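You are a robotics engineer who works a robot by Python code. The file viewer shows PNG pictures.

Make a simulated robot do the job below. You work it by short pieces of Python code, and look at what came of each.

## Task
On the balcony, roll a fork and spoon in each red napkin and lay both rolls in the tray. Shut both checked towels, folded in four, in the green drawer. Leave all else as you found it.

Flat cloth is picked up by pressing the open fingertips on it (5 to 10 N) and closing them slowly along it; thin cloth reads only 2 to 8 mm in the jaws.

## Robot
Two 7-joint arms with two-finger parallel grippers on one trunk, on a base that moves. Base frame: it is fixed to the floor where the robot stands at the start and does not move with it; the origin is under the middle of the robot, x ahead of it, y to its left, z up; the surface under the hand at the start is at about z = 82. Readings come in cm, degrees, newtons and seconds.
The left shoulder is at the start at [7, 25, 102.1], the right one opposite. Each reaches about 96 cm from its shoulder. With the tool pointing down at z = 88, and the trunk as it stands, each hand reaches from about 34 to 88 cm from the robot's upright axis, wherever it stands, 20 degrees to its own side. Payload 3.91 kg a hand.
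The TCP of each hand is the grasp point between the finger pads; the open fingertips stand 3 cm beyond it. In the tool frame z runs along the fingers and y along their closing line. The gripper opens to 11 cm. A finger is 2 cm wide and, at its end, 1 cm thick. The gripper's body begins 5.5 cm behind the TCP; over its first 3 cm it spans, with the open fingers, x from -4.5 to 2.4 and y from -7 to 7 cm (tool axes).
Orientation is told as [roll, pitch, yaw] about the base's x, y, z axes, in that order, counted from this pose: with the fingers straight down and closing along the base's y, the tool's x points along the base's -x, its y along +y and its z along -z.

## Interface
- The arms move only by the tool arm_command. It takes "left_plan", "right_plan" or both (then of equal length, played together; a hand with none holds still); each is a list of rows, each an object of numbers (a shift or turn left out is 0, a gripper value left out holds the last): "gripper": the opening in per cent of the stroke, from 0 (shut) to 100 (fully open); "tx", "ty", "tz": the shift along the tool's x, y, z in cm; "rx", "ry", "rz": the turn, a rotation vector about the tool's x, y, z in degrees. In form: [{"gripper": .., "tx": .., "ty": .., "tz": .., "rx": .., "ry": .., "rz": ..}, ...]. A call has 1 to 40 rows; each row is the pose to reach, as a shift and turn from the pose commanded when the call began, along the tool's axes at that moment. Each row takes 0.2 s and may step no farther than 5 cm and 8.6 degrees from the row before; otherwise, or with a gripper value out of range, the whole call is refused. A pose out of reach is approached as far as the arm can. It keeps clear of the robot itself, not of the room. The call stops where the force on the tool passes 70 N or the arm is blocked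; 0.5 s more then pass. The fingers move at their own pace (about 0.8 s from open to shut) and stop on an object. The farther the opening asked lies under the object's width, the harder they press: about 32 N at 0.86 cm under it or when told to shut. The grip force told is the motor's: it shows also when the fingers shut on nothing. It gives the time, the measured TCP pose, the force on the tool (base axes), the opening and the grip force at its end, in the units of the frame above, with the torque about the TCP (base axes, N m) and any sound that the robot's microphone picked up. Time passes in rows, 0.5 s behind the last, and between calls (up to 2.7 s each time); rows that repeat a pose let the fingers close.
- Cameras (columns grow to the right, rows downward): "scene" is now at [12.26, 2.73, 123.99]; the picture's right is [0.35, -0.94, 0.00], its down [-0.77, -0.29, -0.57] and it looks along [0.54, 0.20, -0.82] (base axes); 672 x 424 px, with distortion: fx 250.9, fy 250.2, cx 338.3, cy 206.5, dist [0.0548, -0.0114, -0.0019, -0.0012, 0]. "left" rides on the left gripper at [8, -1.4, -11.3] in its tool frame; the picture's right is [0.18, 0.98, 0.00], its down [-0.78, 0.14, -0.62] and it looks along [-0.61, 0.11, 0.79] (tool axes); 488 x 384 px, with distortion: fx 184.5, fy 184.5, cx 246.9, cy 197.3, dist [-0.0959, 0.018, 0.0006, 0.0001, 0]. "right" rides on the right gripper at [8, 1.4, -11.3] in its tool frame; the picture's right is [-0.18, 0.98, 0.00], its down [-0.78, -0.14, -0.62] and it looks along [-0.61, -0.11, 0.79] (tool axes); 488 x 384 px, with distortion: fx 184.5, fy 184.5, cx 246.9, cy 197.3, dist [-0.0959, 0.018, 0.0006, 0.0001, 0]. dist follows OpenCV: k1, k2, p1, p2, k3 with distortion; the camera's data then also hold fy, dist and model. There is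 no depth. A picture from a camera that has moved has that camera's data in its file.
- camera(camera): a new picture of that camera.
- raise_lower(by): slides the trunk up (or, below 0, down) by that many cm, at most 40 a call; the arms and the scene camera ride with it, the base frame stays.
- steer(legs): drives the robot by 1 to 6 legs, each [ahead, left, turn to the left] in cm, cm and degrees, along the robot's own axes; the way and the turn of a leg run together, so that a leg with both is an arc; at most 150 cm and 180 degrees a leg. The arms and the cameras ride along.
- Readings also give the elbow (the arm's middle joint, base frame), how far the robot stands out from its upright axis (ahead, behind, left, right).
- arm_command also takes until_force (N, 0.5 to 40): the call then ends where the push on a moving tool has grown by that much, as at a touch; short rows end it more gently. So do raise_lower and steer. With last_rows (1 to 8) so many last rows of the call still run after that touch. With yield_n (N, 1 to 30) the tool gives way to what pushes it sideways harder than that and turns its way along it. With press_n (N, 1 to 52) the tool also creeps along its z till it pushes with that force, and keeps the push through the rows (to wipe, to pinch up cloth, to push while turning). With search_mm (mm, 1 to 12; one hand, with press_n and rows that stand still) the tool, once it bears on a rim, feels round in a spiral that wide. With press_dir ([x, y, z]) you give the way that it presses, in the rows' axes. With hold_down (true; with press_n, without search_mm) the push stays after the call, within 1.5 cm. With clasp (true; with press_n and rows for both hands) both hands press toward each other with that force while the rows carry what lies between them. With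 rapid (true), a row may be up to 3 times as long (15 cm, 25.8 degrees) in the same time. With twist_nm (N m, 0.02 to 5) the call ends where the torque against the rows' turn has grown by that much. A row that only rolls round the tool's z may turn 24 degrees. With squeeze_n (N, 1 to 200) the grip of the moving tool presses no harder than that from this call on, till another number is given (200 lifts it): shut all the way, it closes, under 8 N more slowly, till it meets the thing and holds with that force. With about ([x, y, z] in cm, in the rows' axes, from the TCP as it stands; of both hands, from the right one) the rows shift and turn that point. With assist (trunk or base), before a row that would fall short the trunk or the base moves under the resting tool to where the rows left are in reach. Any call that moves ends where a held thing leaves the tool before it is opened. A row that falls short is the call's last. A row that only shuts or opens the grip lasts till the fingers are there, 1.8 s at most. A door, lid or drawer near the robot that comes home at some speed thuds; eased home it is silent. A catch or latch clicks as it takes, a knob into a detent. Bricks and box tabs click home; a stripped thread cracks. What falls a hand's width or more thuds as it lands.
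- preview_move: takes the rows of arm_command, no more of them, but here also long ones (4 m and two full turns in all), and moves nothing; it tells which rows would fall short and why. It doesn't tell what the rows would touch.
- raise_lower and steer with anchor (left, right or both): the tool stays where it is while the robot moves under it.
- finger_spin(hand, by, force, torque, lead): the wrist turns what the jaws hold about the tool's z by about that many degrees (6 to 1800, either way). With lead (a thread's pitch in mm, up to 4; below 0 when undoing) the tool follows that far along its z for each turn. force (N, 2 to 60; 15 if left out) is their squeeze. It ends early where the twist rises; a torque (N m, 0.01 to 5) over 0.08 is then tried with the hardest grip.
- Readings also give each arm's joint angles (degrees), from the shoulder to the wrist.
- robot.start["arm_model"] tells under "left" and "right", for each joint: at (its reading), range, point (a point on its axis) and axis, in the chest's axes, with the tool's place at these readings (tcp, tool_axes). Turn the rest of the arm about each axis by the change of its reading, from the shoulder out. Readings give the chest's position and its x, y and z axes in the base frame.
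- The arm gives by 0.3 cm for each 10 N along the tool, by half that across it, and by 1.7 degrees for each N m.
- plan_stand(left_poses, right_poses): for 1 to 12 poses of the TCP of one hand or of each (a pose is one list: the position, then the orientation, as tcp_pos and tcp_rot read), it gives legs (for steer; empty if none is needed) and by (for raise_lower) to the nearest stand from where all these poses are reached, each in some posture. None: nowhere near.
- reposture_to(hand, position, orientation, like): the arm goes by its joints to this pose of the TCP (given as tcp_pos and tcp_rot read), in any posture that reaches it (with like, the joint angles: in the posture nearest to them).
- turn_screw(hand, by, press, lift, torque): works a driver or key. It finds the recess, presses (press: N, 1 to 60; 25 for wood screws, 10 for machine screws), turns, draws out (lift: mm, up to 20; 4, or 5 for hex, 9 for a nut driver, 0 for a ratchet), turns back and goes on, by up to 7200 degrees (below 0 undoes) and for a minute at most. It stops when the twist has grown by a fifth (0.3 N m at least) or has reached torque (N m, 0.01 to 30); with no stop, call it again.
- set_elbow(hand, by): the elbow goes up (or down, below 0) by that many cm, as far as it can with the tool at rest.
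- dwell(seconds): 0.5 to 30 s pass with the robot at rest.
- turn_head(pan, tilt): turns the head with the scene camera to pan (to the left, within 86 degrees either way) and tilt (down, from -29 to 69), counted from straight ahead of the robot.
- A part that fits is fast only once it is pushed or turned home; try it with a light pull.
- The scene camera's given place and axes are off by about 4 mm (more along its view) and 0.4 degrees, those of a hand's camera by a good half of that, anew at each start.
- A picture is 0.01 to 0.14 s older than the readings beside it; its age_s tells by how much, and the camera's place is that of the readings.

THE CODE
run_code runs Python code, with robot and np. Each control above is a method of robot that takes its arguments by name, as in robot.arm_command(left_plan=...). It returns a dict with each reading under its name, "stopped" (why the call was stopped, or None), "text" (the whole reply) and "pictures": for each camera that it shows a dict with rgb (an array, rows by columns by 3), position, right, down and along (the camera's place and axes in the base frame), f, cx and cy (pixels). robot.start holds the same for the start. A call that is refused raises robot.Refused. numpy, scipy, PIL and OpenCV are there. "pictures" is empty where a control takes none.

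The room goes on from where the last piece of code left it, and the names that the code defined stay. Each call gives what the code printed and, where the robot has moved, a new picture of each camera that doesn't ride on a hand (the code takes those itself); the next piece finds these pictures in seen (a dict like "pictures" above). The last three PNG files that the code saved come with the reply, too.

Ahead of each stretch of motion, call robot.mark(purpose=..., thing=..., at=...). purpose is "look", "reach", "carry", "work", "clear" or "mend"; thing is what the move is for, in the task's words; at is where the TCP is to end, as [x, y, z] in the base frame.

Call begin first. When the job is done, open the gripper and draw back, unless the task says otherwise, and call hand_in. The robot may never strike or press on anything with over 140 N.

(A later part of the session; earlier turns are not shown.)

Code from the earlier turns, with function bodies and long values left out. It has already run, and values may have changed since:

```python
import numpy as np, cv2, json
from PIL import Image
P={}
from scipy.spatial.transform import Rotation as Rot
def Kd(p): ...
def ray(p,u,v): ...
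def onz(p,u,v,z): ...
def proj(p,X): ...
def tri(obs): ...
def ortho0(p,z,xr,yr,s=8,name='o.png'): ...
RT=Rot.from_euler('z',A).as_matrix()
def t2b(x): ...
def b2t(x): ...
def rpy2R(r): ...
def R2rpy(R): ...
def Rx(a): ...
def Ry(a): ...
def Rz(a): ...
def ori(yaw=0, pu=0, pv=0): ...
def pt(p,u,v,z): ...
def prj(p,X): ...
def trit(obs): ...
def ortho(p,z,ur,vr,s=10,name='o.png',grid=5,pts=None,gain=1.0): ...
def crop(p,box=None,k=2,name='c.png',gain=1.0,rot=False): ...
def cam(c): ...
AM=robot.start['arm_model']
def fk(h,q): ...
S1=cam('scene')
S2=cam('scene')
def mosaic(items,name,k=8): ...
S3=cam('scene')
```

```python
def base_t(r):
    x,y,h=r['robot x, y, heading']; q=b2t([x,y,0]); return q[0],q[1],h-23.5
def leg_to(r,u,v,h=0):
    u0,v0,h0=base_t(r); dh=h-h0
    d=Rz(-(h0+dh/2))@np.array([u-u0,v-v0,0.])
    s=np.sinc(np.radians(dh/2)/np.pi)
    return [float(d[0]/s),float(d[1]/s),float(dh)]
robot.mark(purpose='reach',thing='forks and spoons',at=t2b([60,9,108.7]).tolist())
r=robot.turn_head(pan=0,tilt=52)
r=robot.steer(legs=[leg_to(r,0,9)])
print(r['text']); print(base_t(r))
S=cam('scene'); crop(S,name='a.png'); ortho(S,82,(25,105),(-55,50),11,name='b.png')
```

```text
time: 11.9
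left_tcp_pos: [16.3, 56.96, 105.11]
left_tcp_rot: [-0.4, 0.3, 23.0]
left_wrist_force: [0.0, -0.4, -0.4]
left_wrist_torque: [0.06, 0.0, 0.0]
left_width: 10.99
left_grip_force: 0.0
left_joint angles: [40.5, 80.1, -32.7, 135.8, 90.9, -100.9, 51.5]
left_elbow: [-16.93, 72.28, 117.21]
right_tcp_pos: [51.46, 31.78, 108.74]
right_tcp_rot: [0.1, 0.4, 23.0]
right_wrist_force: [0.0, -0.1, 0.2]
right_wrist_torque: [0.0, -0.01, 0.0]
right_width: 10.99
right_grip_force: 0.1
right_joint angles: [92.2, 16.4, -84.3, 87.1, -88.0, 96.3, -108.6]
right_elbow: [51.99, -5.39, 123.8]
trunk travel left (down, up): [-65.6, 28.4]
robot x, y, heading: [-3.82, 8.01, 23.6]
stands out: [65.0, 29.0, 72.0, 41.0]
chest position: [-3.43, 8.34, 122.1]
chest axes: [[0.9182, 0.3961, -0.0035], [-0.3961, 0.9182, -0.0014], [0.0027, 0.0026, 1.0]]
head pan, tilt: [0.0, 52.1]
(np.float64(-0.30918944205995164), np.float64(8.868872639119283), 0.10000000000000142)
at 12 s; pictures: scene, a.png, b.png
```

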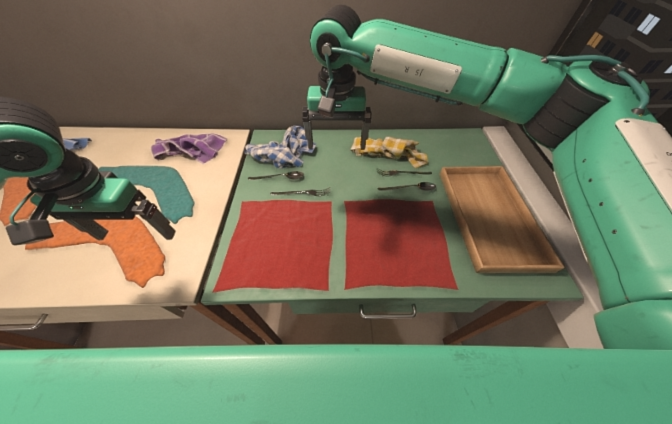

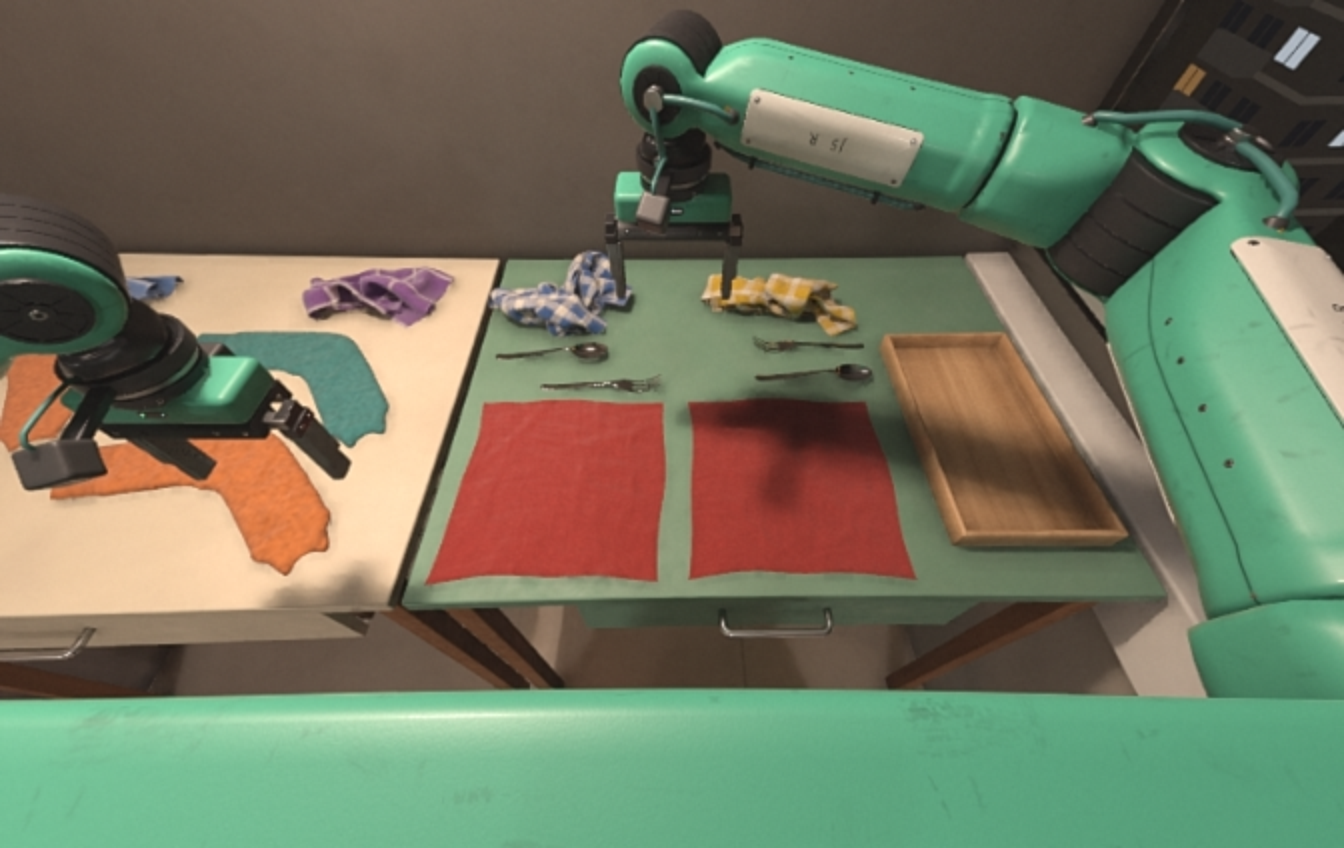

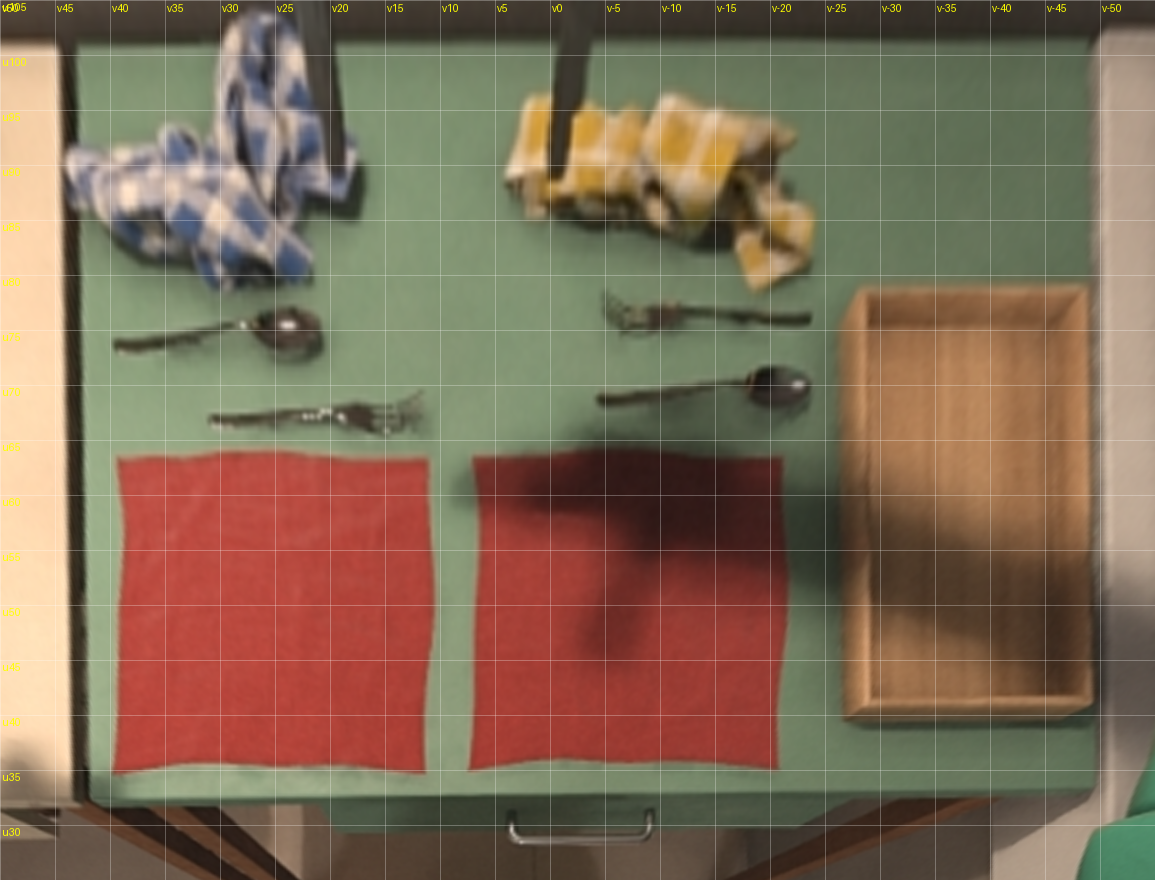

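```python
from scipy.optimize import least_squares
from scipy.interpolate import PchipInterpolator
from scipy.spatial.transform import Slerp
ST={'r':r}
def upd(r): ST['r']=r; return r
def cur(h,r=None):
    r=r or ST['r']; return b2t(r[h+'_tcp_pos']), RT.T@rpy2R(r[h+'_tcp_rot'])
def topose(p,R): return t2b(p).round(2).tolist(), R2rpy(RT@R).round(2).tolist()
def ik(h,p,R,q0,r=None,w=0.02):
    r=r or ST['r']; C=np.array(r['chest axes']).T; c=np.array(r['chest position'])
    pc=C.T@(t2b(p)-c); Rc=C.T@RT@R; rg=np.array(AM[h]['range']); q0=np.clip(np.array(q0,float),rg[:,0]+.5,rg[:,1]-.5)
    def f(q):
        a,b,_,_=fk(h,q); return np.r_[a-pc,Rot.from_matrix(b@Rc.T).as_rotvec()*30,(q-q0)*w*0.1]
    s=least_squares(f,q0,bounds=(rg[:,0],rg[:,1]))
    el=b2t(C@fk(h,s.x)[2][3]+c)
    return s.x.round(1),round(float(np.linalg.norm(s.fun[:6])),2),el.round(1)
def show(r=None):
    r=r or ST['r']
    print('t',r['time'],'stopped:',r['stopped'])
    for h in('left','right'):
        p,R=cur(h,r); 
        print(f" {h}: tcp {p.round(2)} tip {(p+3*R[:,2]).round(2)} z {R[:,2].round(2)} w {r[h+'_width']} gf {r[h+'_grip_force']} F {b2t(r[h+'_wrist_force']).round(1)} T {b2t(r[h+'_wrist_torque']).round(2)} elb {b2t(r[h+'_elbow']).round(0)} q {np.round(r[h+'_joint angles']).astype(int).tolist()}")
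    known=('time','left_','right_','trunk','robot x','stands','chest','head')
    ex=[l for l in r['text'].split('\n') if not l.startswith(known)]
    if ex: print(' ',ex)
def ang(Ra,Rb): return np.degrees(Rot.from_matrix(Ra.T@Rb).magnitude())
def K(p=None,R=None,w=None,n=None,tip=None,lin=False):
    return dict(p=p,R=R,w=w,n=n,tip=tip,lin=lin)
def build(plans,vmax=4.0,amax=7.5,start=None):
    # plans: {hand:[K,...]} with equal numbers of keys; smooth curve through the fingertip points
    keys={}
    for h,ks in plans.items():
        p,R=(start or {}).get(h) or cur(h); L=[(p+3*R[:,2],R,None)]
        for k in ks:
            R=L[-1][1] if k['R'] is None else k['R']
            t=np.array(k['tip'],float) if k['tip'] is not None else (np.array(k['p'],float)+3*R[:,2] if k['p'] is not None else L[-1][0])
            L.append((t,R,k['w']))
        keys[h]=L
    m=len(next(iter(plans.values()))); ns=[]
    for i in range(m):
        n=1
        for h in plans:
            a,b=keys[h][i],keys[h][i+1]
            n=max(n,plans[h][i]['n'] or 1,int(np.ceil(np.linalg.norm(a[0]-b[0])/vmax-1e-6)),int(np.ceil(ang(a[1],b[1])/amax-1e-6)))
        ns.append(n)
    for it in range(30):
        T=np.r_[0,np.cumsum(ns)]; out={}; bad=set()
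        for h in plans:
            L=keys[h]; tt=np.arange(1,T[-1]+1); PT=np.array([l[0] for l in L])
            tp=PchipInterpolator(T,PT)(tt)
            for i in range(m):
                if plans[h][i]['lin']:
                    for j in range(ns[i]): tp[T[i]+j]=PT[i]+(PT[i+1]-PT[i])*(j+1)/ns[i]
            Rs=Slerp(T,Rot.from_matrix([l[1] for l in L]))(tt).as_matrix()
            ws=[None]*T[-1]; wl=ST.get('w'+h,11.0)
            for i in range(m):
                w=L[i+1][2]
                if w is not None:
                    for j in range(ns[i]): ws[T[i]+j]=wl+(w-wl)*(j+1)/ns[i]
                    wl=w
            out[h]=[(tp[j]-3*Rs[j][:,2],Rs[j],ws[j]) for j in range(T[-1])]
            pp=np.array([L[0][0]-3*L[0][1][:,2]]+[o[0] for o in out[h]])
            for j in np.where(np.linalg.norm(np.diff(pp,axis=0),axis=1)>4.9)[0]: bad.add(int(np.searchsorted(T,j+1)-1))
        if not bad: break
        for i in bad: ns[i]+=1
    return out
def rows_of(seq,p0,R0_):
    rows=[]
    for p,R,w in seq:
        t=R0_.T@(p-p0); rv=Rot.from_matrix(R0_.T@R).as_rotvec(degrees=True)
        d=dict(tx=float(t[0]),ty=float(t[1]),tz=float(t[2]),rx=float(rv[0]),ry=float(rv[1]),rz=float(rv[2]))
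        if w is not None: d['gripper']=float(np.clip(w/11*100,0,100))
        rows.append(d)
    return rows
CMD={}
def cmdpose(h):
    return CMD.get(h) or cur(h)
def run(seqs,**kw):
    n=len(next(iter(seqs.values()))); i=0
    while i<n:
        j=min(n,i+40); a={}
        for h,s in seqs.items(): a[h+'_plan']=rows_of(s[i:j],*cmdpose(h))
        r=upd(robot.arm_command(**a,**kw))
        for h,s in seqs.items():
            ws=[x[2] for x in s[i:j] if x[2] is not None]
            if ws and not r['stopped']: ST['w'+h]=ws[-1]
            elif ws: ST['w'+h]=r[h+'_width']
            pm,Rm=cur(h); pc,Rc,_=s[j-1]
            ok=(not r['stopped']) and 'press_n' not in kw and 'yield_n' not in kw and np.linalg.norm(pm-pc)<1.0 and np.linalg.norm(r[h+'_wrist_force'])>3.5
            if ok: CMD[h]=(pc,Rc)
            else: CMD.pop(h,None)
        if r['stopped']: break
        i=j
    return r
def plans_(L,R): return {h:k for h,k in(('left',L),('right',R)) if k}
def move(L=None,R=None,vmax=4.0,amax=7.5,quiet=False,**kw):
    pl=plans_(L,R); r=run(build(pl,vmax,amax,{h:cmdpose(h) for h in pl}),**kw)
    if not quiet: show(r)
    return r
def prev(L=None,R=None,vmax=4.0,amax=7.5):
    pl=plans_(L,R); s=build(pl,vmax,amax); n=len(next(iter(s.values()))); st=int(np.ceil(n/40))
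    a={h+'_plan':rows_of(s[h][::-1][::st][::-1],*cur(h)) for h in s}
    print(n,'rows:',robot.preview_move(**a)['text'])
def mark(purpose,thing,p): robot.mark(purpose=purpose,thing=thing,at=t2b(p).round(1).tolist())
ST['wleft']=ST['wright']=11.0
qR=[70,30,-70,90,90,-95,0]
for p,R in [([69,-14.5,93],ori(90)),([69,-14.5,85],ori(90)),([76,-13.5,85],ori(-90)),([76,-13.5,85],ori(90)),([52,-7,85],ori(90)),([52,-13.5,85],ori(90,20)),([50,-13.5,86],ori(90,-60)),([52,19,85],ori(90,20)),([50,19,86],ori(90,-60))]:
    print(p,ik('right',np.array(p,float),R,qR))
qL=r['left_joint angles']
for p,R in [([74,29,85],ori(-90)),([52,32,85],ori(-90,20)),([50,32,86],ori(-90,-60)),([52,-.5,85],ori(-90,20)),([50,-.5,86],ori(-90,-60))]:
    print(p,ik('left',np.array(p,float),R,[70,30,-70,90,90,-95,0]))
show()
```

```text
[69, -14.5, 93] (array([ 74. ,  34.2, -78.6,  76.3,  76.7, -89. , -49.3]), 0.0, array([ 39.7, -37.1, 113.1]))
[69, -14.5, 85] (array([ 69. ,  32.3, -81.5,  71.6,  74.1, -81.7, -51.1]), 0.0, array([ 39.4, -36. , 109.9]))
[76, -13.5, 85] (array([ 67.2,  20. , -69.3,  49.5,  65.8, -85.2, 116.4]), 0.0, array([ 42.2, -28.2, 107.9]))
[76, -13.5, 85] (array([ 72. ,  21.2, -81.6,  49.5,  76. , -80.4, -61.9]), 0.0, array([ 42.9, -28.9, 110.6]))
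[52, -7, 85] (array([ 63.5,  39.3, -84.1, 106. ,  67.3, -85.1, -23.5]), 0.0, array([ 35.6, -40. , 107.9]))
[52, -13.5, 85] (array([ 62.2,  41.6, -79.6,  94.5,  84.5, -95.7, -38. ]), 0.0, array([ 34.5, -41.3, 107.9]))
[50, -13.5, 86] (array([ 49.2,  55.4, -94.7, 127.3, -15.3, -73. ,   7.2]), 0.0, array([ 25. , -48. , 106.1]))
[52, 19, 85] (array([ 65.2,   0.5, -83.4,  69.9,  83.2, -94.5, -21.4]), 0.0, array([ 43.2, -14.7, 105.6]))
[50, 19, 86] (array([  69.3,    0.2, -113.7,  102.1,    8.5,  -97.9,   25. ]), 0.0, array([ 43.9, -14.6, 107.2]))
[74, 29, 85] (array([ 71.2,  23.1, -81.9,  56.7,  75.2, -81. , -56.3]), 0.0, array([ 42.6,  47.6, 110.3]))
[52, 32, 85] (array([ 62. ,  42.8, -79.4,  94.8,  84.6, -95.6, -38.7]), 0.0, array([ 34.2,  59.5, 108.1]))
[50, 32, 86] (array([ 48.4,  56.9, -93.9, 127.5, -15.7, -71.9,   7.3]), 0.0, array([ 24.5,  66.2, 106.4]))
[52, -0.5, 85] (array([ 65.1,   2.1, -83.2,  71.3,  83.3, -94.6, -21.2]), 0.0, array([ 43.3,  33.2, 105.5]))
[50, -0.5, 86] (array([  69.2,    1.7, -113.6,  103.3,    7.9,  -98.1,   25. ]), 0.0, array([ 44. ,  33.1, 107.1]))
t 11.9 stopped: None
 left: tcp [ 37.66  45.74 105.11] tip [ 37.64  45.72 102.11] z [-0.01 -0.01 -1.  ] w 10.99 gf 0.0 F [-0.2 -0.4 -0.4] T [ 0.06 -0.02  0.  ] elb [ 13.  73. 117.] q [40, 80, -33, 136, 91, -101, 52]
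 right: tcp [ 59.86   8.62 108.74] tip [ 59.84   8.63 105.74] z [-0.01  0.   -1.  ] w 10.99 gf 0.1 F [-0.  -0.1  0.2] T [-0.   -0.01  0.  ] elb [ 46. -26. 124.] q [92, 16, -84, 87, -88, 96, -109]
at 12 s; pictures: none, as the robot has not moved
```

```python
q,e,el=ik('right',np.array([69,-14.5,96.]),ori(90),qR)
pos,rot=topose([69,-14.5,96],ori(90))
mark('reach','spoon for the right napkin',[69,-14.5,96])
r=upd(robot.reposture_to(hand='right',position=pos,orientation=rot,like=q.tolist())); show()
mark('reach','spoon for the left napkin',[74,29.8,96])
move(L=[K([74,29.8,96],ori(-90),w=4.5)],vmax=3.5)
HL=cam('left');HR=cam('right'); crop(HL,name='a.png');crop(HR,name='b.png')
```

```text
t 17.3 stopped: None
 left: tcp [ 37.66  45.71 105.13] tip [ 37.65  45.69 102.13] z [-0.01 -0.01 -1.  ] w 10.99 gf 0.1 F [-0.2 -0.  -0.3] T [ 0.   -0.02  0.  ] elb [ 13.  73. 117.] q [39, 80, -31, 136, 91, -101, 51]
 right: tcp [ 69.   -14.47  96.02] tip [ 69.   -14.47  93.02] z [ 0.  0. -1.] w 10.99 gf 0.2 F [0.2 0.  0.2] T [0.01 0.04 0.01] elb [ 40. -37. 114.] q [75, 35, -75, 78, 77, -93, -49]
t 20.2 stopped: None
 left: tcp [74.   29.71 96.02] tip [73.99 29.71 93.02] z [-0.  0. -1.] w 4.51 gf 0.1 F [-0.1  0.  -0.1] T [ 0.   -0.02  0.  ] elb [ 42.  49. 112.] q [72, 26, -67, 65, 69, -97, -55]
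 right: tcp [ 69.03 -14.59  95.96] tip [ 69.02 -14.59  92.96] z [-0.  0. -1.] w 10.99 gf 0.1 F [ 0.1 -0.2  0. ] T [0.03 0.01 0.  ] elb [ 39. -38. 114.] q [75, 35, -75, 78, 76, -93, -48]
  ["left joints allow a turn about the tool's z of: [110.0, -240.0]"]
at 20 s; pictures: scene, a.png, b.png
```

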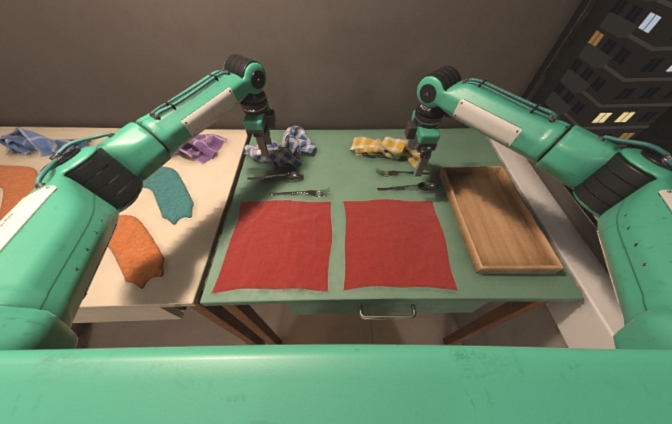

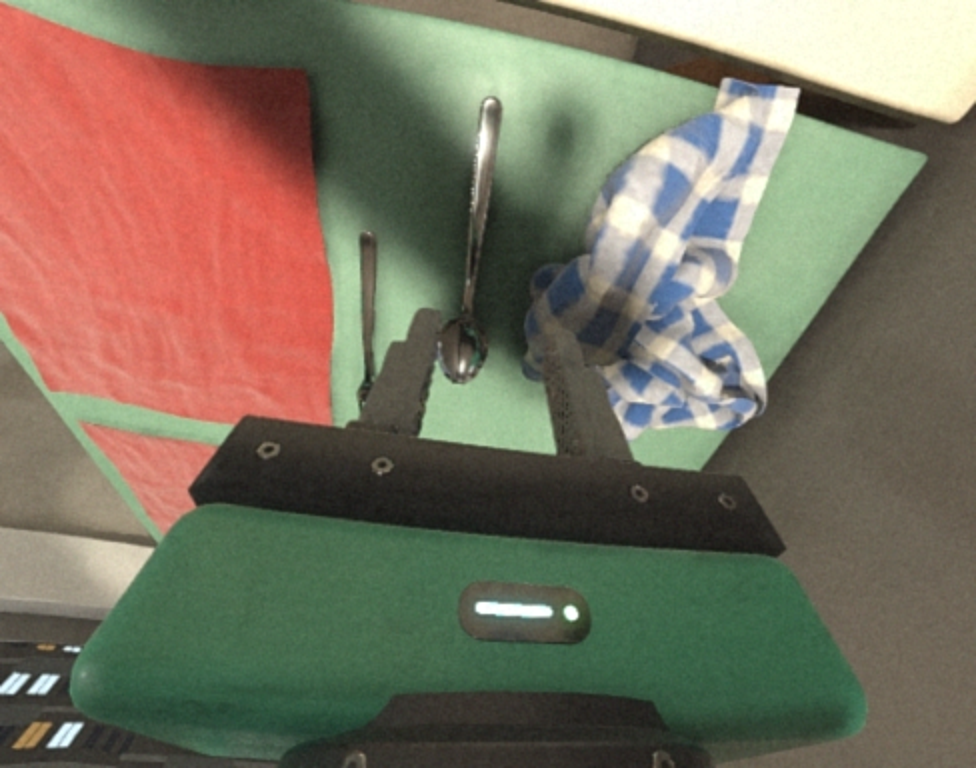

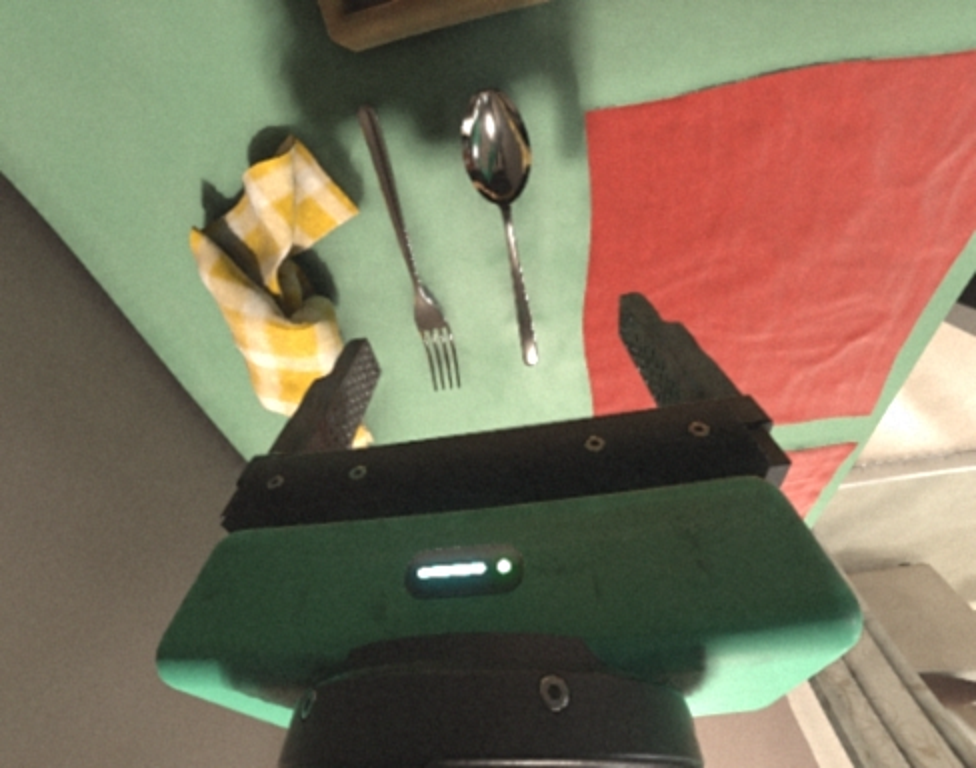

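```python
S=seen['scene']
ortho(HL,82,(55,100),(10,48),22,name='a.png',grid=2); ortho(HR,82,(55,100),(-32,8),22,name='b.png',grid=2)
S0=S
mosaic([(S,(240,160,340,210)),(S,(365,160,450,210))],'c.png',8)
```

```text
at 20 s; pictures: a.png, b.png, c.png
```

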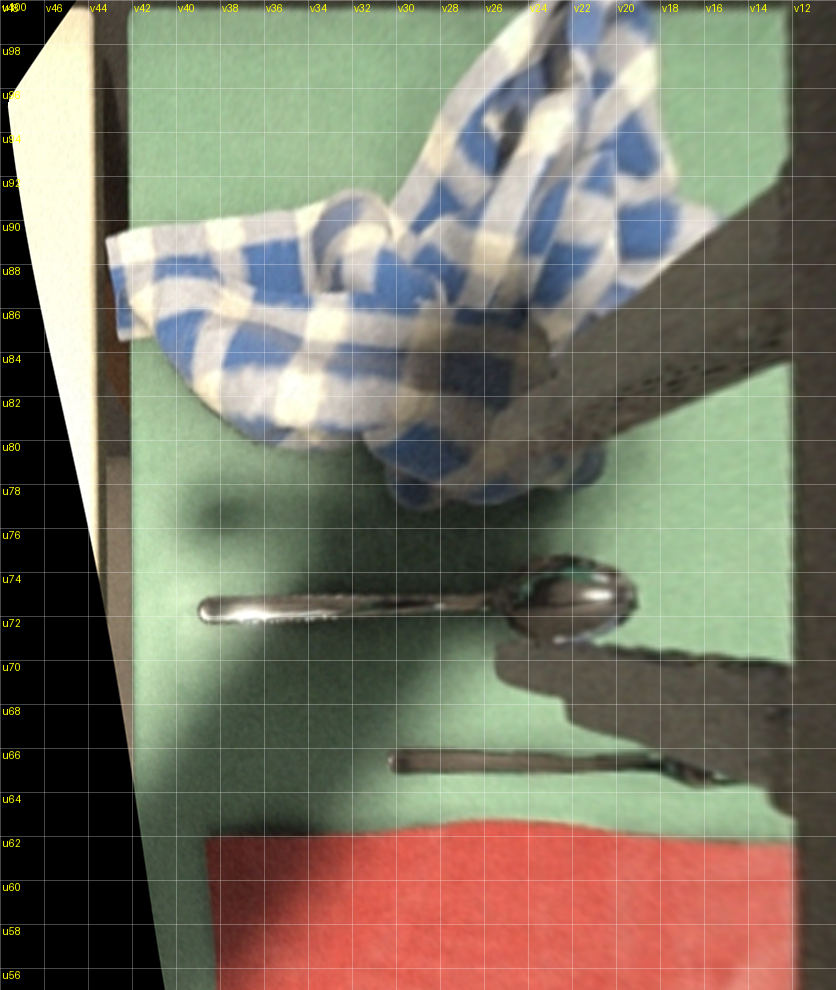

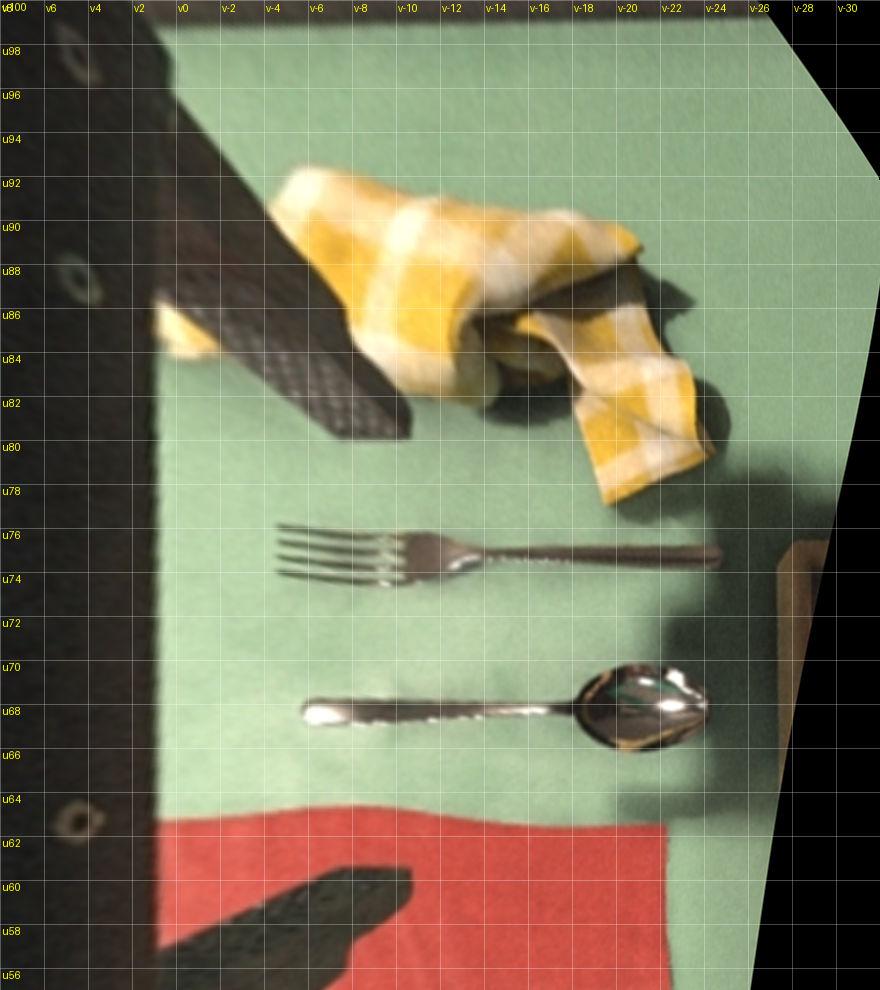

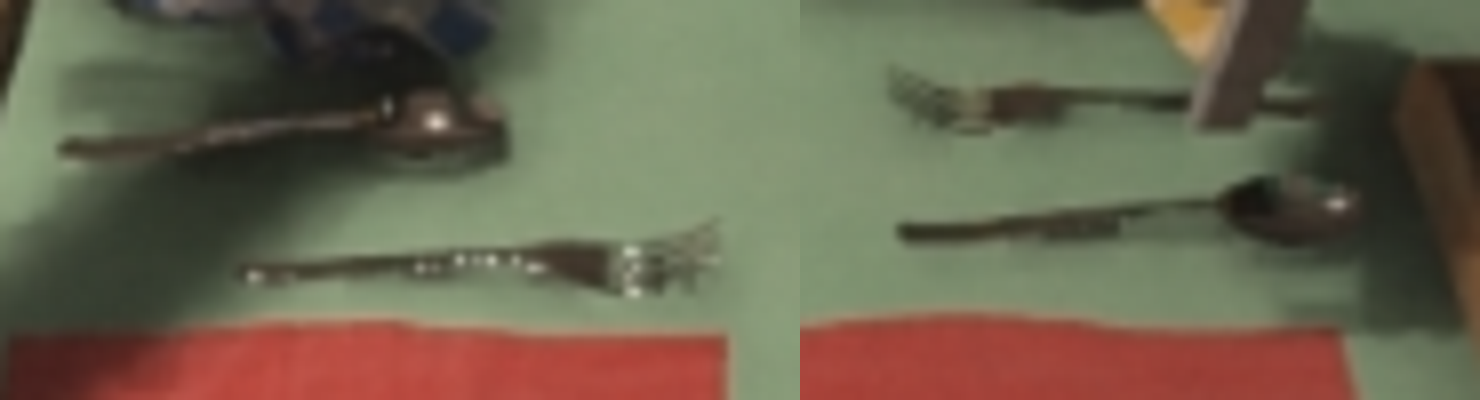

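```python
mark('reach','spoons',[67.75,-16.2,85.2])
move(L=[K(tip=[72.55,28.5,86],w=3.2),K(tip=[72.55,28.5,83.2],n=2)],R=[K(tip=[67.75,-16.2,86],w=3.2,n=4),K(tip=[67.75,-16.2,83.2],n=2)],vmax=3)
move(L=[K(tip=[72.55,28.5,81.4],n=6)],R=[K(tip=[67.75,-16.2,81.4],n=6)],until_force=2.5)
HL=cam('left');HR=cam('right'); crop(HL,name='a.png');crop(HR,name='b.png')
```

```text
t 22.5 stopped: None
 left: tcp [72.51 28.5  86.24] tip [72.5  28.51 83.24] z [-0.  0. -1.] w 3.18 gf 0.0 F [ 0.1 -0.  -0.1] T [ 0.01  0.01 -0.01] elb [ 41.  49. 108.] q [66, 24, -70, 64, 66, -88, -54]
 right: tcp [ 67.76 -16.17  86.19] tip [ 67.75 -16.17  83.19] z [-0.  0. -1.] w 3.22 gf 0.0 F [0.2 0.  0.3] T [0.   0.03 0.01] elb [ 38. -38. 109.] q [67, 36, -77, 77, 72, -85, -50]
  ["left joints allow a turn about the tool's z of: [120.0, -270.0]", "right joints allow a turn about the tool's z of: [230.0, -120.0]"]
t 24.3 stopped: stopped in row 6 (left hand): the force on the tool changed by as much as was asked; the commanded pose now lies on the row's line, as far along as the tool got
 left: tcp [72.59 28.52 84.82] tip [72.58 28.53 81.82] z [-0.  0. -1.] w 3.18 gf 0.1 F [-0.5  0.3  0.7] T [0.01 0.03 0.01] elb [ 41.  48. 107.] q [65, 24, -70, 62, 66, -87, -55]
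 right: tcp [ 67.77 -16.24  84.88] tip [ 67.76 -16.24  81.88] z [-0.  0. -1.] w 3.22 gf 0.1 F [-0.2 -0.1  0.1] T [ 0.02 -0.01  0.01] elb [ 38. -38. 109.] q [66, 35, -77, 76, 71, -84, -51]
  ["left joints allow a turn about the tool's z of: [120.0, -270.0]", "right joints allow a turn about the tool's z of: [230.0, -120.0]", "stopped in row 6 (left hand): the force on the tool changed by as much as was asked; the commanded pose now lies on the row's line, as far along as the tool got"]
at 24 s; pictures: scene, a.png, b.png
```

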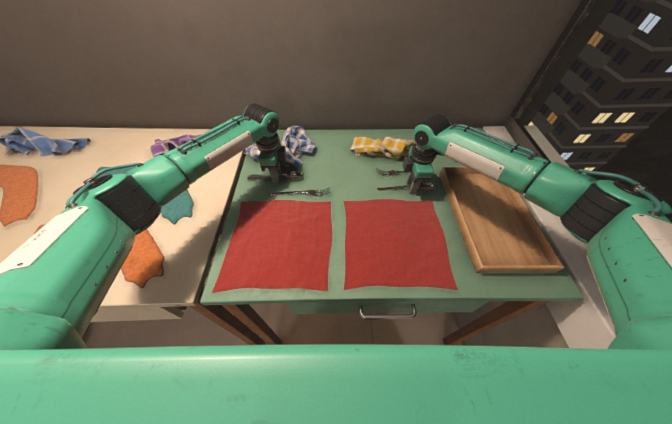

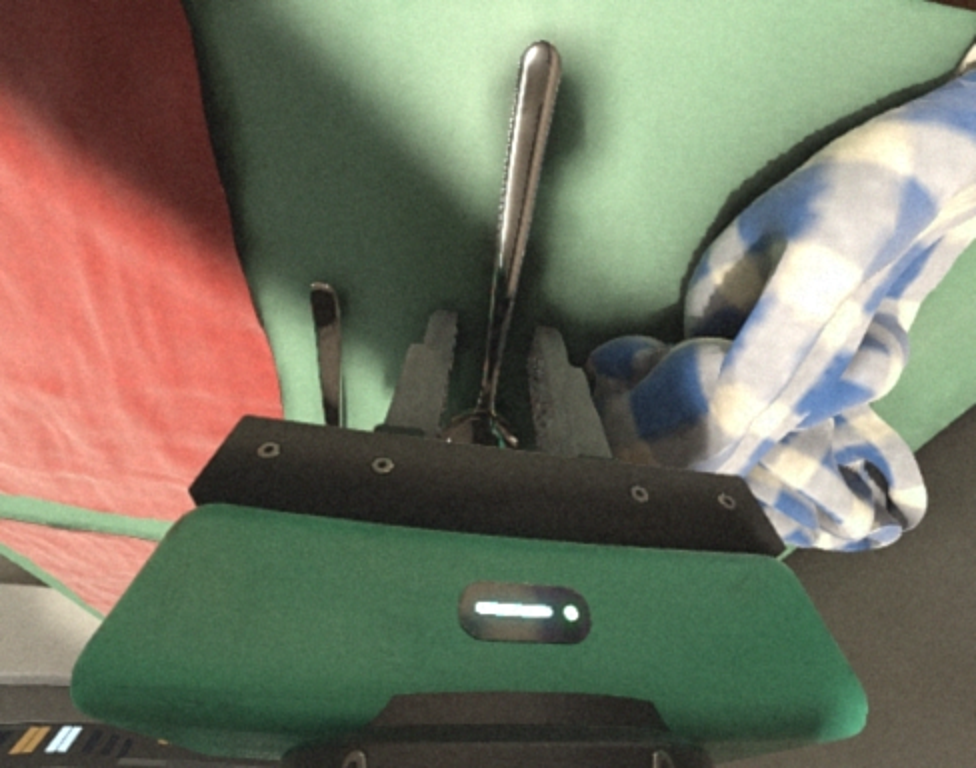

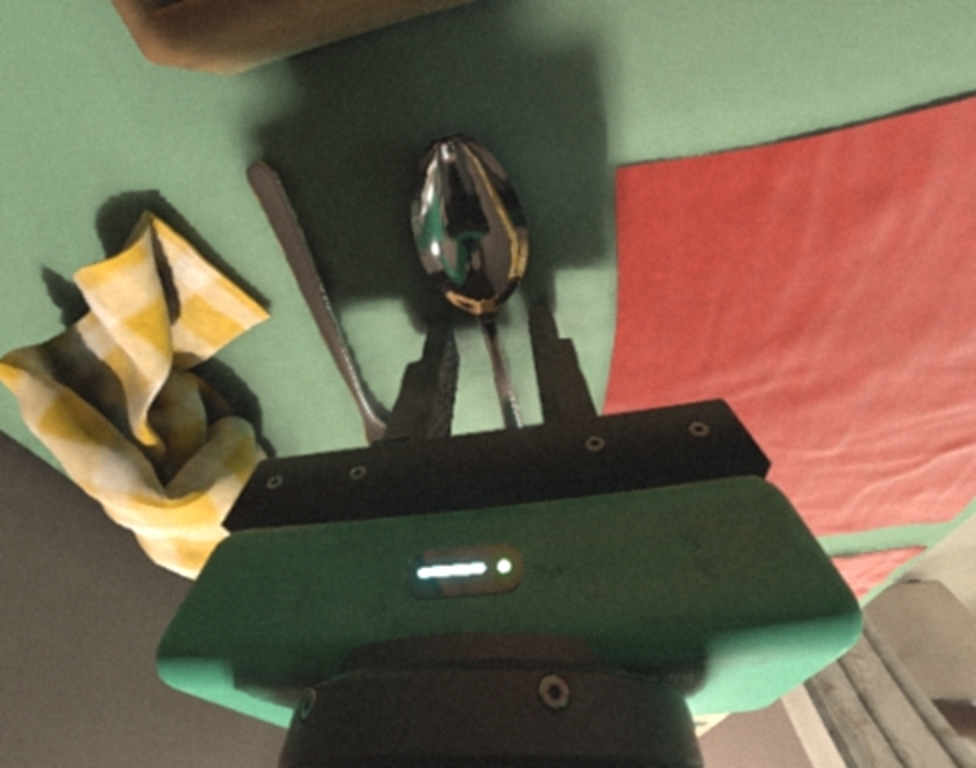

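```python
ZT=81.8
def grip(wl=None,wr=None,n=1,**kw):
    s={}
    for h,w in(('left',wl),('right',wr)):
        if w is not None:
            p,R=cmdpose(h); w0=ST['w'+h]
            s[h]=[(p,R,w0+(w-w0)*(i+1)/n) for i in range(n)]
    r=run(s,**kw); show(r); return r
mark('reach','spoons',[67.75,-16.2,85])
r=move(L=[K(tip=[72.55,28.5,82.0],w=0,n=3),K(n=2)],R=[K(tip=[67.75,-16.2,82.0],w=0,n=3),K(n=2)],squeeze_n=20)
if 0.15<r['left_width']<1.5 and 0.15<r['right_width']<1.5:
    mark('carry','spoons onto the napkins',[51.3,-9.3,85.4])
    move(L=[K(tip=[71.5,28.2,85.5],n=2),K(tip=[62,26,87.5],n=3),K(tip=[52,23.4,85],n=3),K(tip=[51.2,23.25,82.45],n=3)],
         R=[K(tip=[67.3,-16,85],n=2),K(tip=[60,-13,86.5]),K(tip=[52,-9.5,85]),K(tip=[51.4,-9.3,82.45])])
HL=cam('left');HR=cam('right'); crop(HL,name='a.png');crop(HR,name='b.png')
```

```text
t 26.5 stopped: None
 left: tcp [72.5  28.51 84.98] tip [72.5  28.52 81.98] z [ 0.  0. -1.] w 0.59 gf 19.6 F [-0.2  0.2  0.1] T [-0.01 -0.02 -0.01] elb [ 41.  48. 107.] q [65, 24, -70, 63, 65, -87, -55]
 right: tcp [ 67.83 -16.17  85.  ] tip [ 67.82 -16.16  82.  ] z [-0.  0. -1.] w 0.53 gf 19.5 F [-0.1  0.  -0.1] T [-0.   -0.01  0.01] elb [ 38. -38. 109.] q [66, 35, -77, 76, 72, -84, -51]
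  ["left joints allow a turn about the tool's z of: [120.0, -270.0]", "right joints allow a turn about the tool's z of: [230.0, -120.0]"]
t 29.2 stopped: None
 left: tcp [51.15 23.21 85.52] tip [51.15 23.21 82.52] z [ 0.  0. -1.] w 0.59 gf 19.6 F [ 0.   0.  -0.3] T [ 0.03 -0.01  0.  ] elb [ 34.  56. 103.] q [54, 37, -72, 108, 62, -94, -24]
 right: tcp [51.3  -9.32 85.45] tip [51.29 -9.32 82.45] z [-0.  0. -1.] w 0.53 gf 19.9 F [-0.1  0.  -0.3] T [0.   0.   0.01] elb [ 33. -42. 107.] q [60, 42, -79, 109, 66, -88, -26]
  ["left joints allow a turn about the tool's z of: [150.0, -210.0]", "right joints allow a turn about the tool's z of: [220.0, -150.0]"]
at 29 s; pictures: scene, a.png, b.png
```

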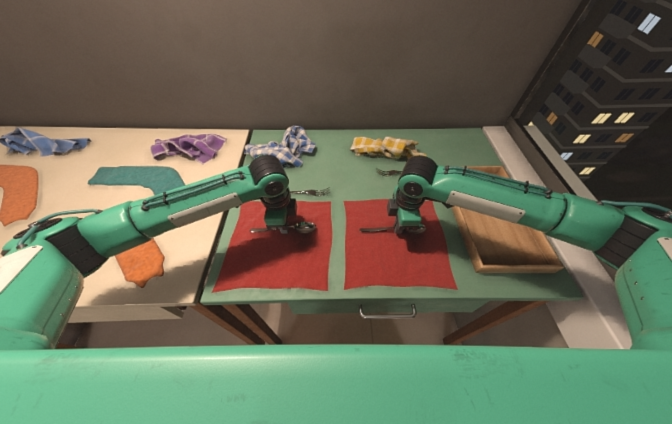

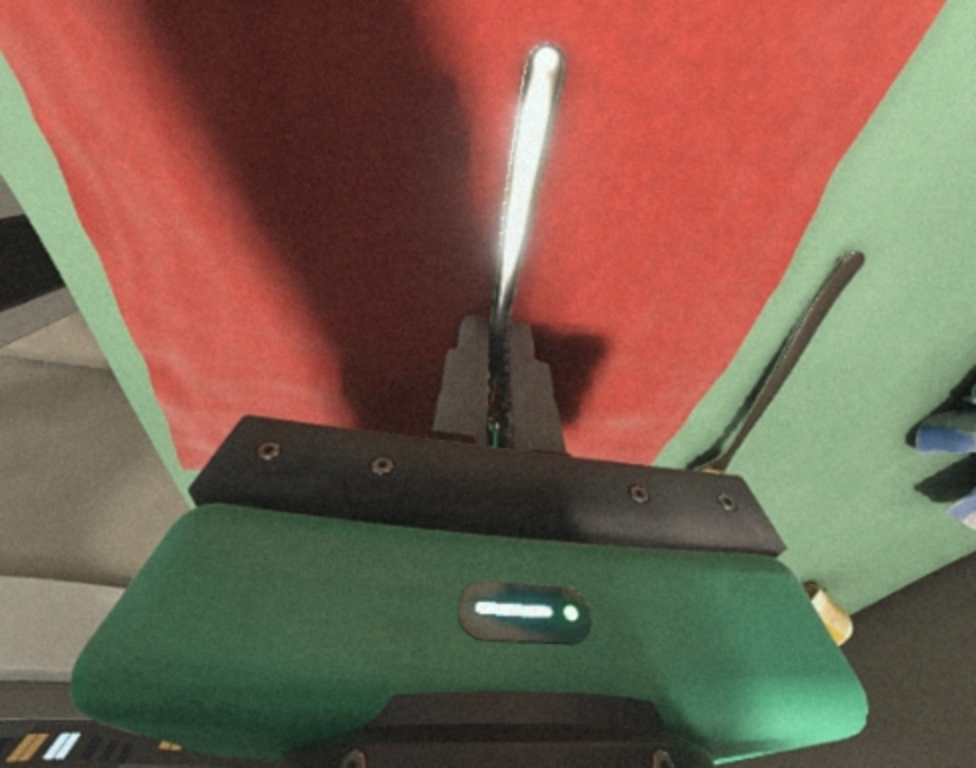

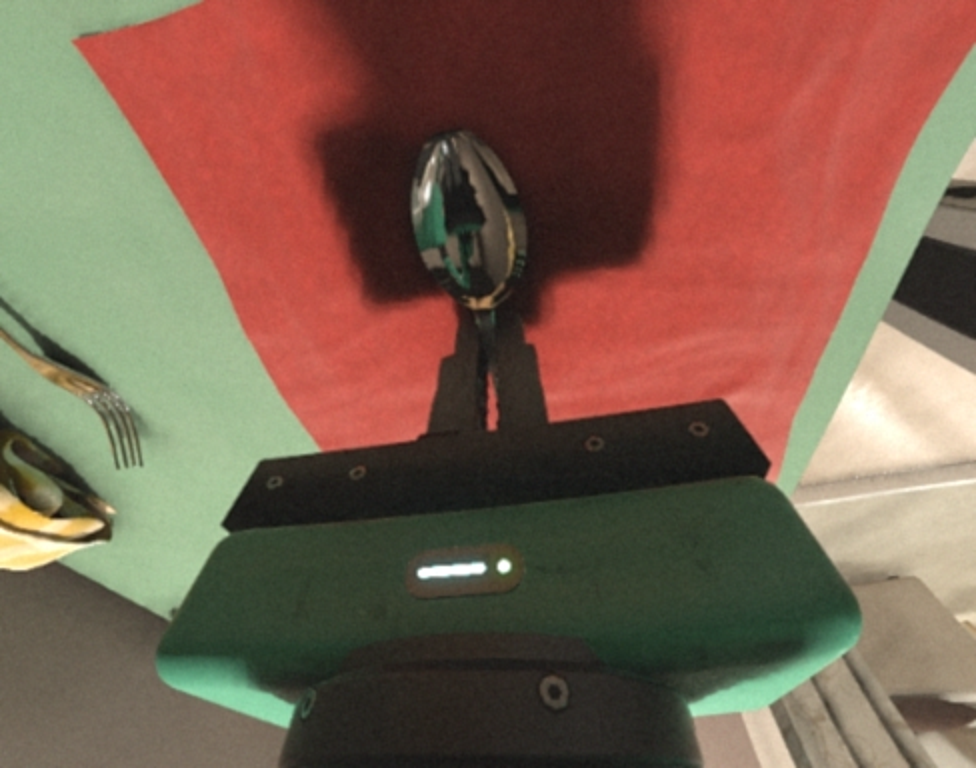

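```python
mark('clear','spoons',[51.4,-9.3,88])
move(L=[K(tip=[51.2,23.25,82.3],n=1),K(w=2.6,n=2),K(n=1)],R=[K(tip=[51.4,-9.3,82.3]),K(w=2.6),K()],quiet=True)
mark('reach','forks',[74.7,-15.3,85])
move(L=[K(tip=[51.6,23.2,85.3],n=2),K(tip=[59,22,86.3],n=3),K(tip=[65,20.9,85],n=4),K(tip=[65.35,20.8,82.0],n=3)],
     R=[K(tip=[52,-9.5,85.3]),K(tip=[63,-12.5,87]),K(tip=[74.2,-15.2,85]),K(tip=[74.7,-15.3,82.0])])
HL=cam('left');HR=cam('right'); crop(HL,name='a.png');crop(HR,name='b.png')
```

```text
t 33.4 stopped: None
 left: tcp [65.43 20.87 84.99] tip [65.43 20.88 81.99] z [ 0.  0. -1.] w 2.62 gf 0.0 F [ 0.  -0.2  0.1] T [ 0.03 -0.   -0.01] elb [ 40.  48. 105.] q [61, 24, -71, 79, 62, -91, -40]
 right: tcp [ 74.72 -15.36  85.07] tip [ 74.72 -15.35  82.07] z [ 0.  0. -1.] w 2.62 gf 0.1 F [-0.1  0.1  0.1] T [-0.01  0.    0.  ] elb [ 41. -32. 109.] q [69, 25, -75, 56, 71, -83, -61]
  ["left joints allow a turn about the tool's z of: [130.0, -250.0]", "right joints allow a turn about the tool's z of: [240.0, -110.0]"]
at 33 s; pictures: scene, a.png, b.png
```

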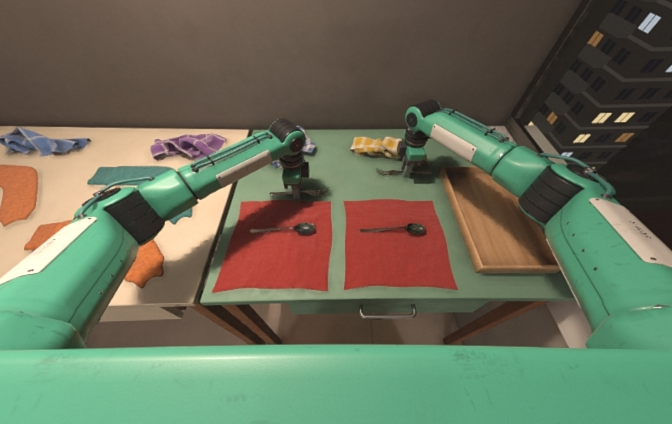

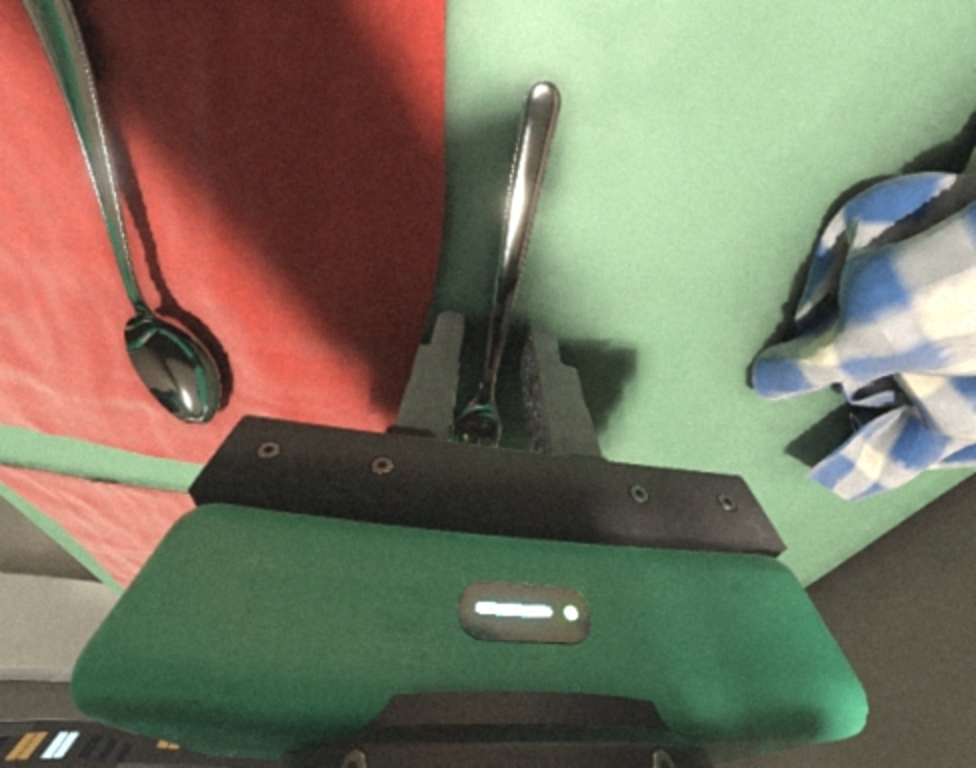

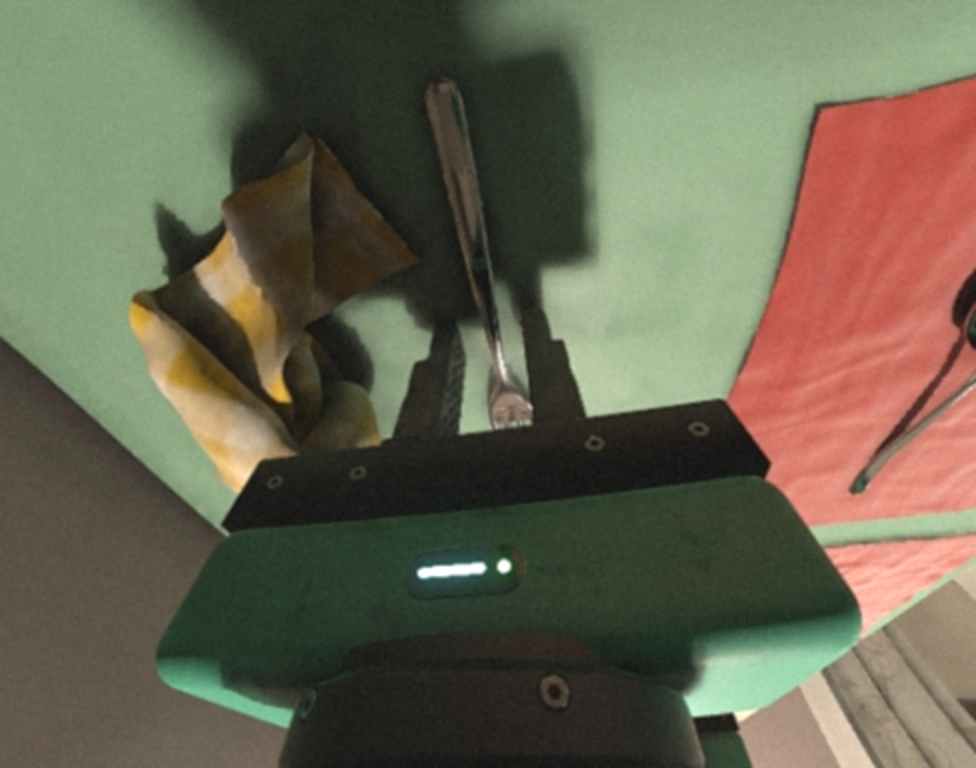

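```python
r=move(L=[K(tip=[65.35,20.8,81.95],w=0,n=3),K(n=2)],R=[K(tip=[74.7,-15.3,81.95],w=0,n=3),K(n=2)],squeeze_n=20)
if 0.15<r['left_width']<1.5 and 0.15<r['right_width']<1.5:
    mark('carry','forks onto the napkins',[52.3,-7,86.5])
    move(L=[K(tip=[65,20.9,85.2],n=2),K(tip=[58,23,87],n=3),K(tip=[52,24.4,86],n=4),K(tip=[51.6,24.5,83.7],n=3)],
         R=[K(tip=[74.2,-15,85.2],n=2),K(tip=[64,-11,87.3]),K(tip=[53,-7.2,86],R=ori(90-5)),K(tip=[52.3,-7.0,83.6])])
HL=cam('left');HR=cam('right'); crop(HL,name='a.png');crop(HR,name='b.png')
```

```text
t 35.6 stopped: None
 left: tcp [65.32 20.79 84.98] tip [65.31 20.8  81.98] z [-0.    0.01 -1.  ] w 0.66 gf 21.3 F [-0.1 -0.1 -0.1] T [ 0.02 -0.02 -0.01] elb [ 40.  48. 105.] q [61, 24, -71, 79, 63, -91, -40]
 right: tcp [ 74.75 -15.26  84.95] tip [ 74.74 -15.25  81.95] z [-0.    0.01 -1.  ] w 0.66 gf 24.3 F [-0.  -0.1  0.4] T [0.04 0.02 0.02] elb [ 41. -31. 110.] q [69, 25, -76, 56, 72, -83, -61]
  ["left joints allow a turn about the tool's z of: [130.0, -250.0]", "right joints allow a turn about the tool's z of: [240.0, -110.0]"]
t 38.5 stopped: None
 left: tcp [51.61 24.49 86.61] tip [51.6  24.5  83.61] z [-0.  0. -1.] w 0.66 gf 21.1 F [-0.3 -0.1 -0.8] T [ 0.04 -0.04  0.  ] elb [ 34.  57. 104.] q [54, 38, -70, 109, 63, -95, -26]
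 right: tcp [52.21 -6.95 86.46] tip [52.22 -6.97 83.46] z [ 0.   -0.01 -1.  ] w 0.66 gf 25.6 F [ 0.   0.1 -0.3] T [-0.02 -0.    0.02] elb [ 35. -40. 107.] q [61, 39, -79, 107, 66, -90, -19]
  ["left joints allow a turn about the tool's z of: [150.0, -210.0]", "right joints allow a turn about the tool's z of: [210.0, -160.0]"]
at 38 s; pictures: scene, a.png, b.png
```

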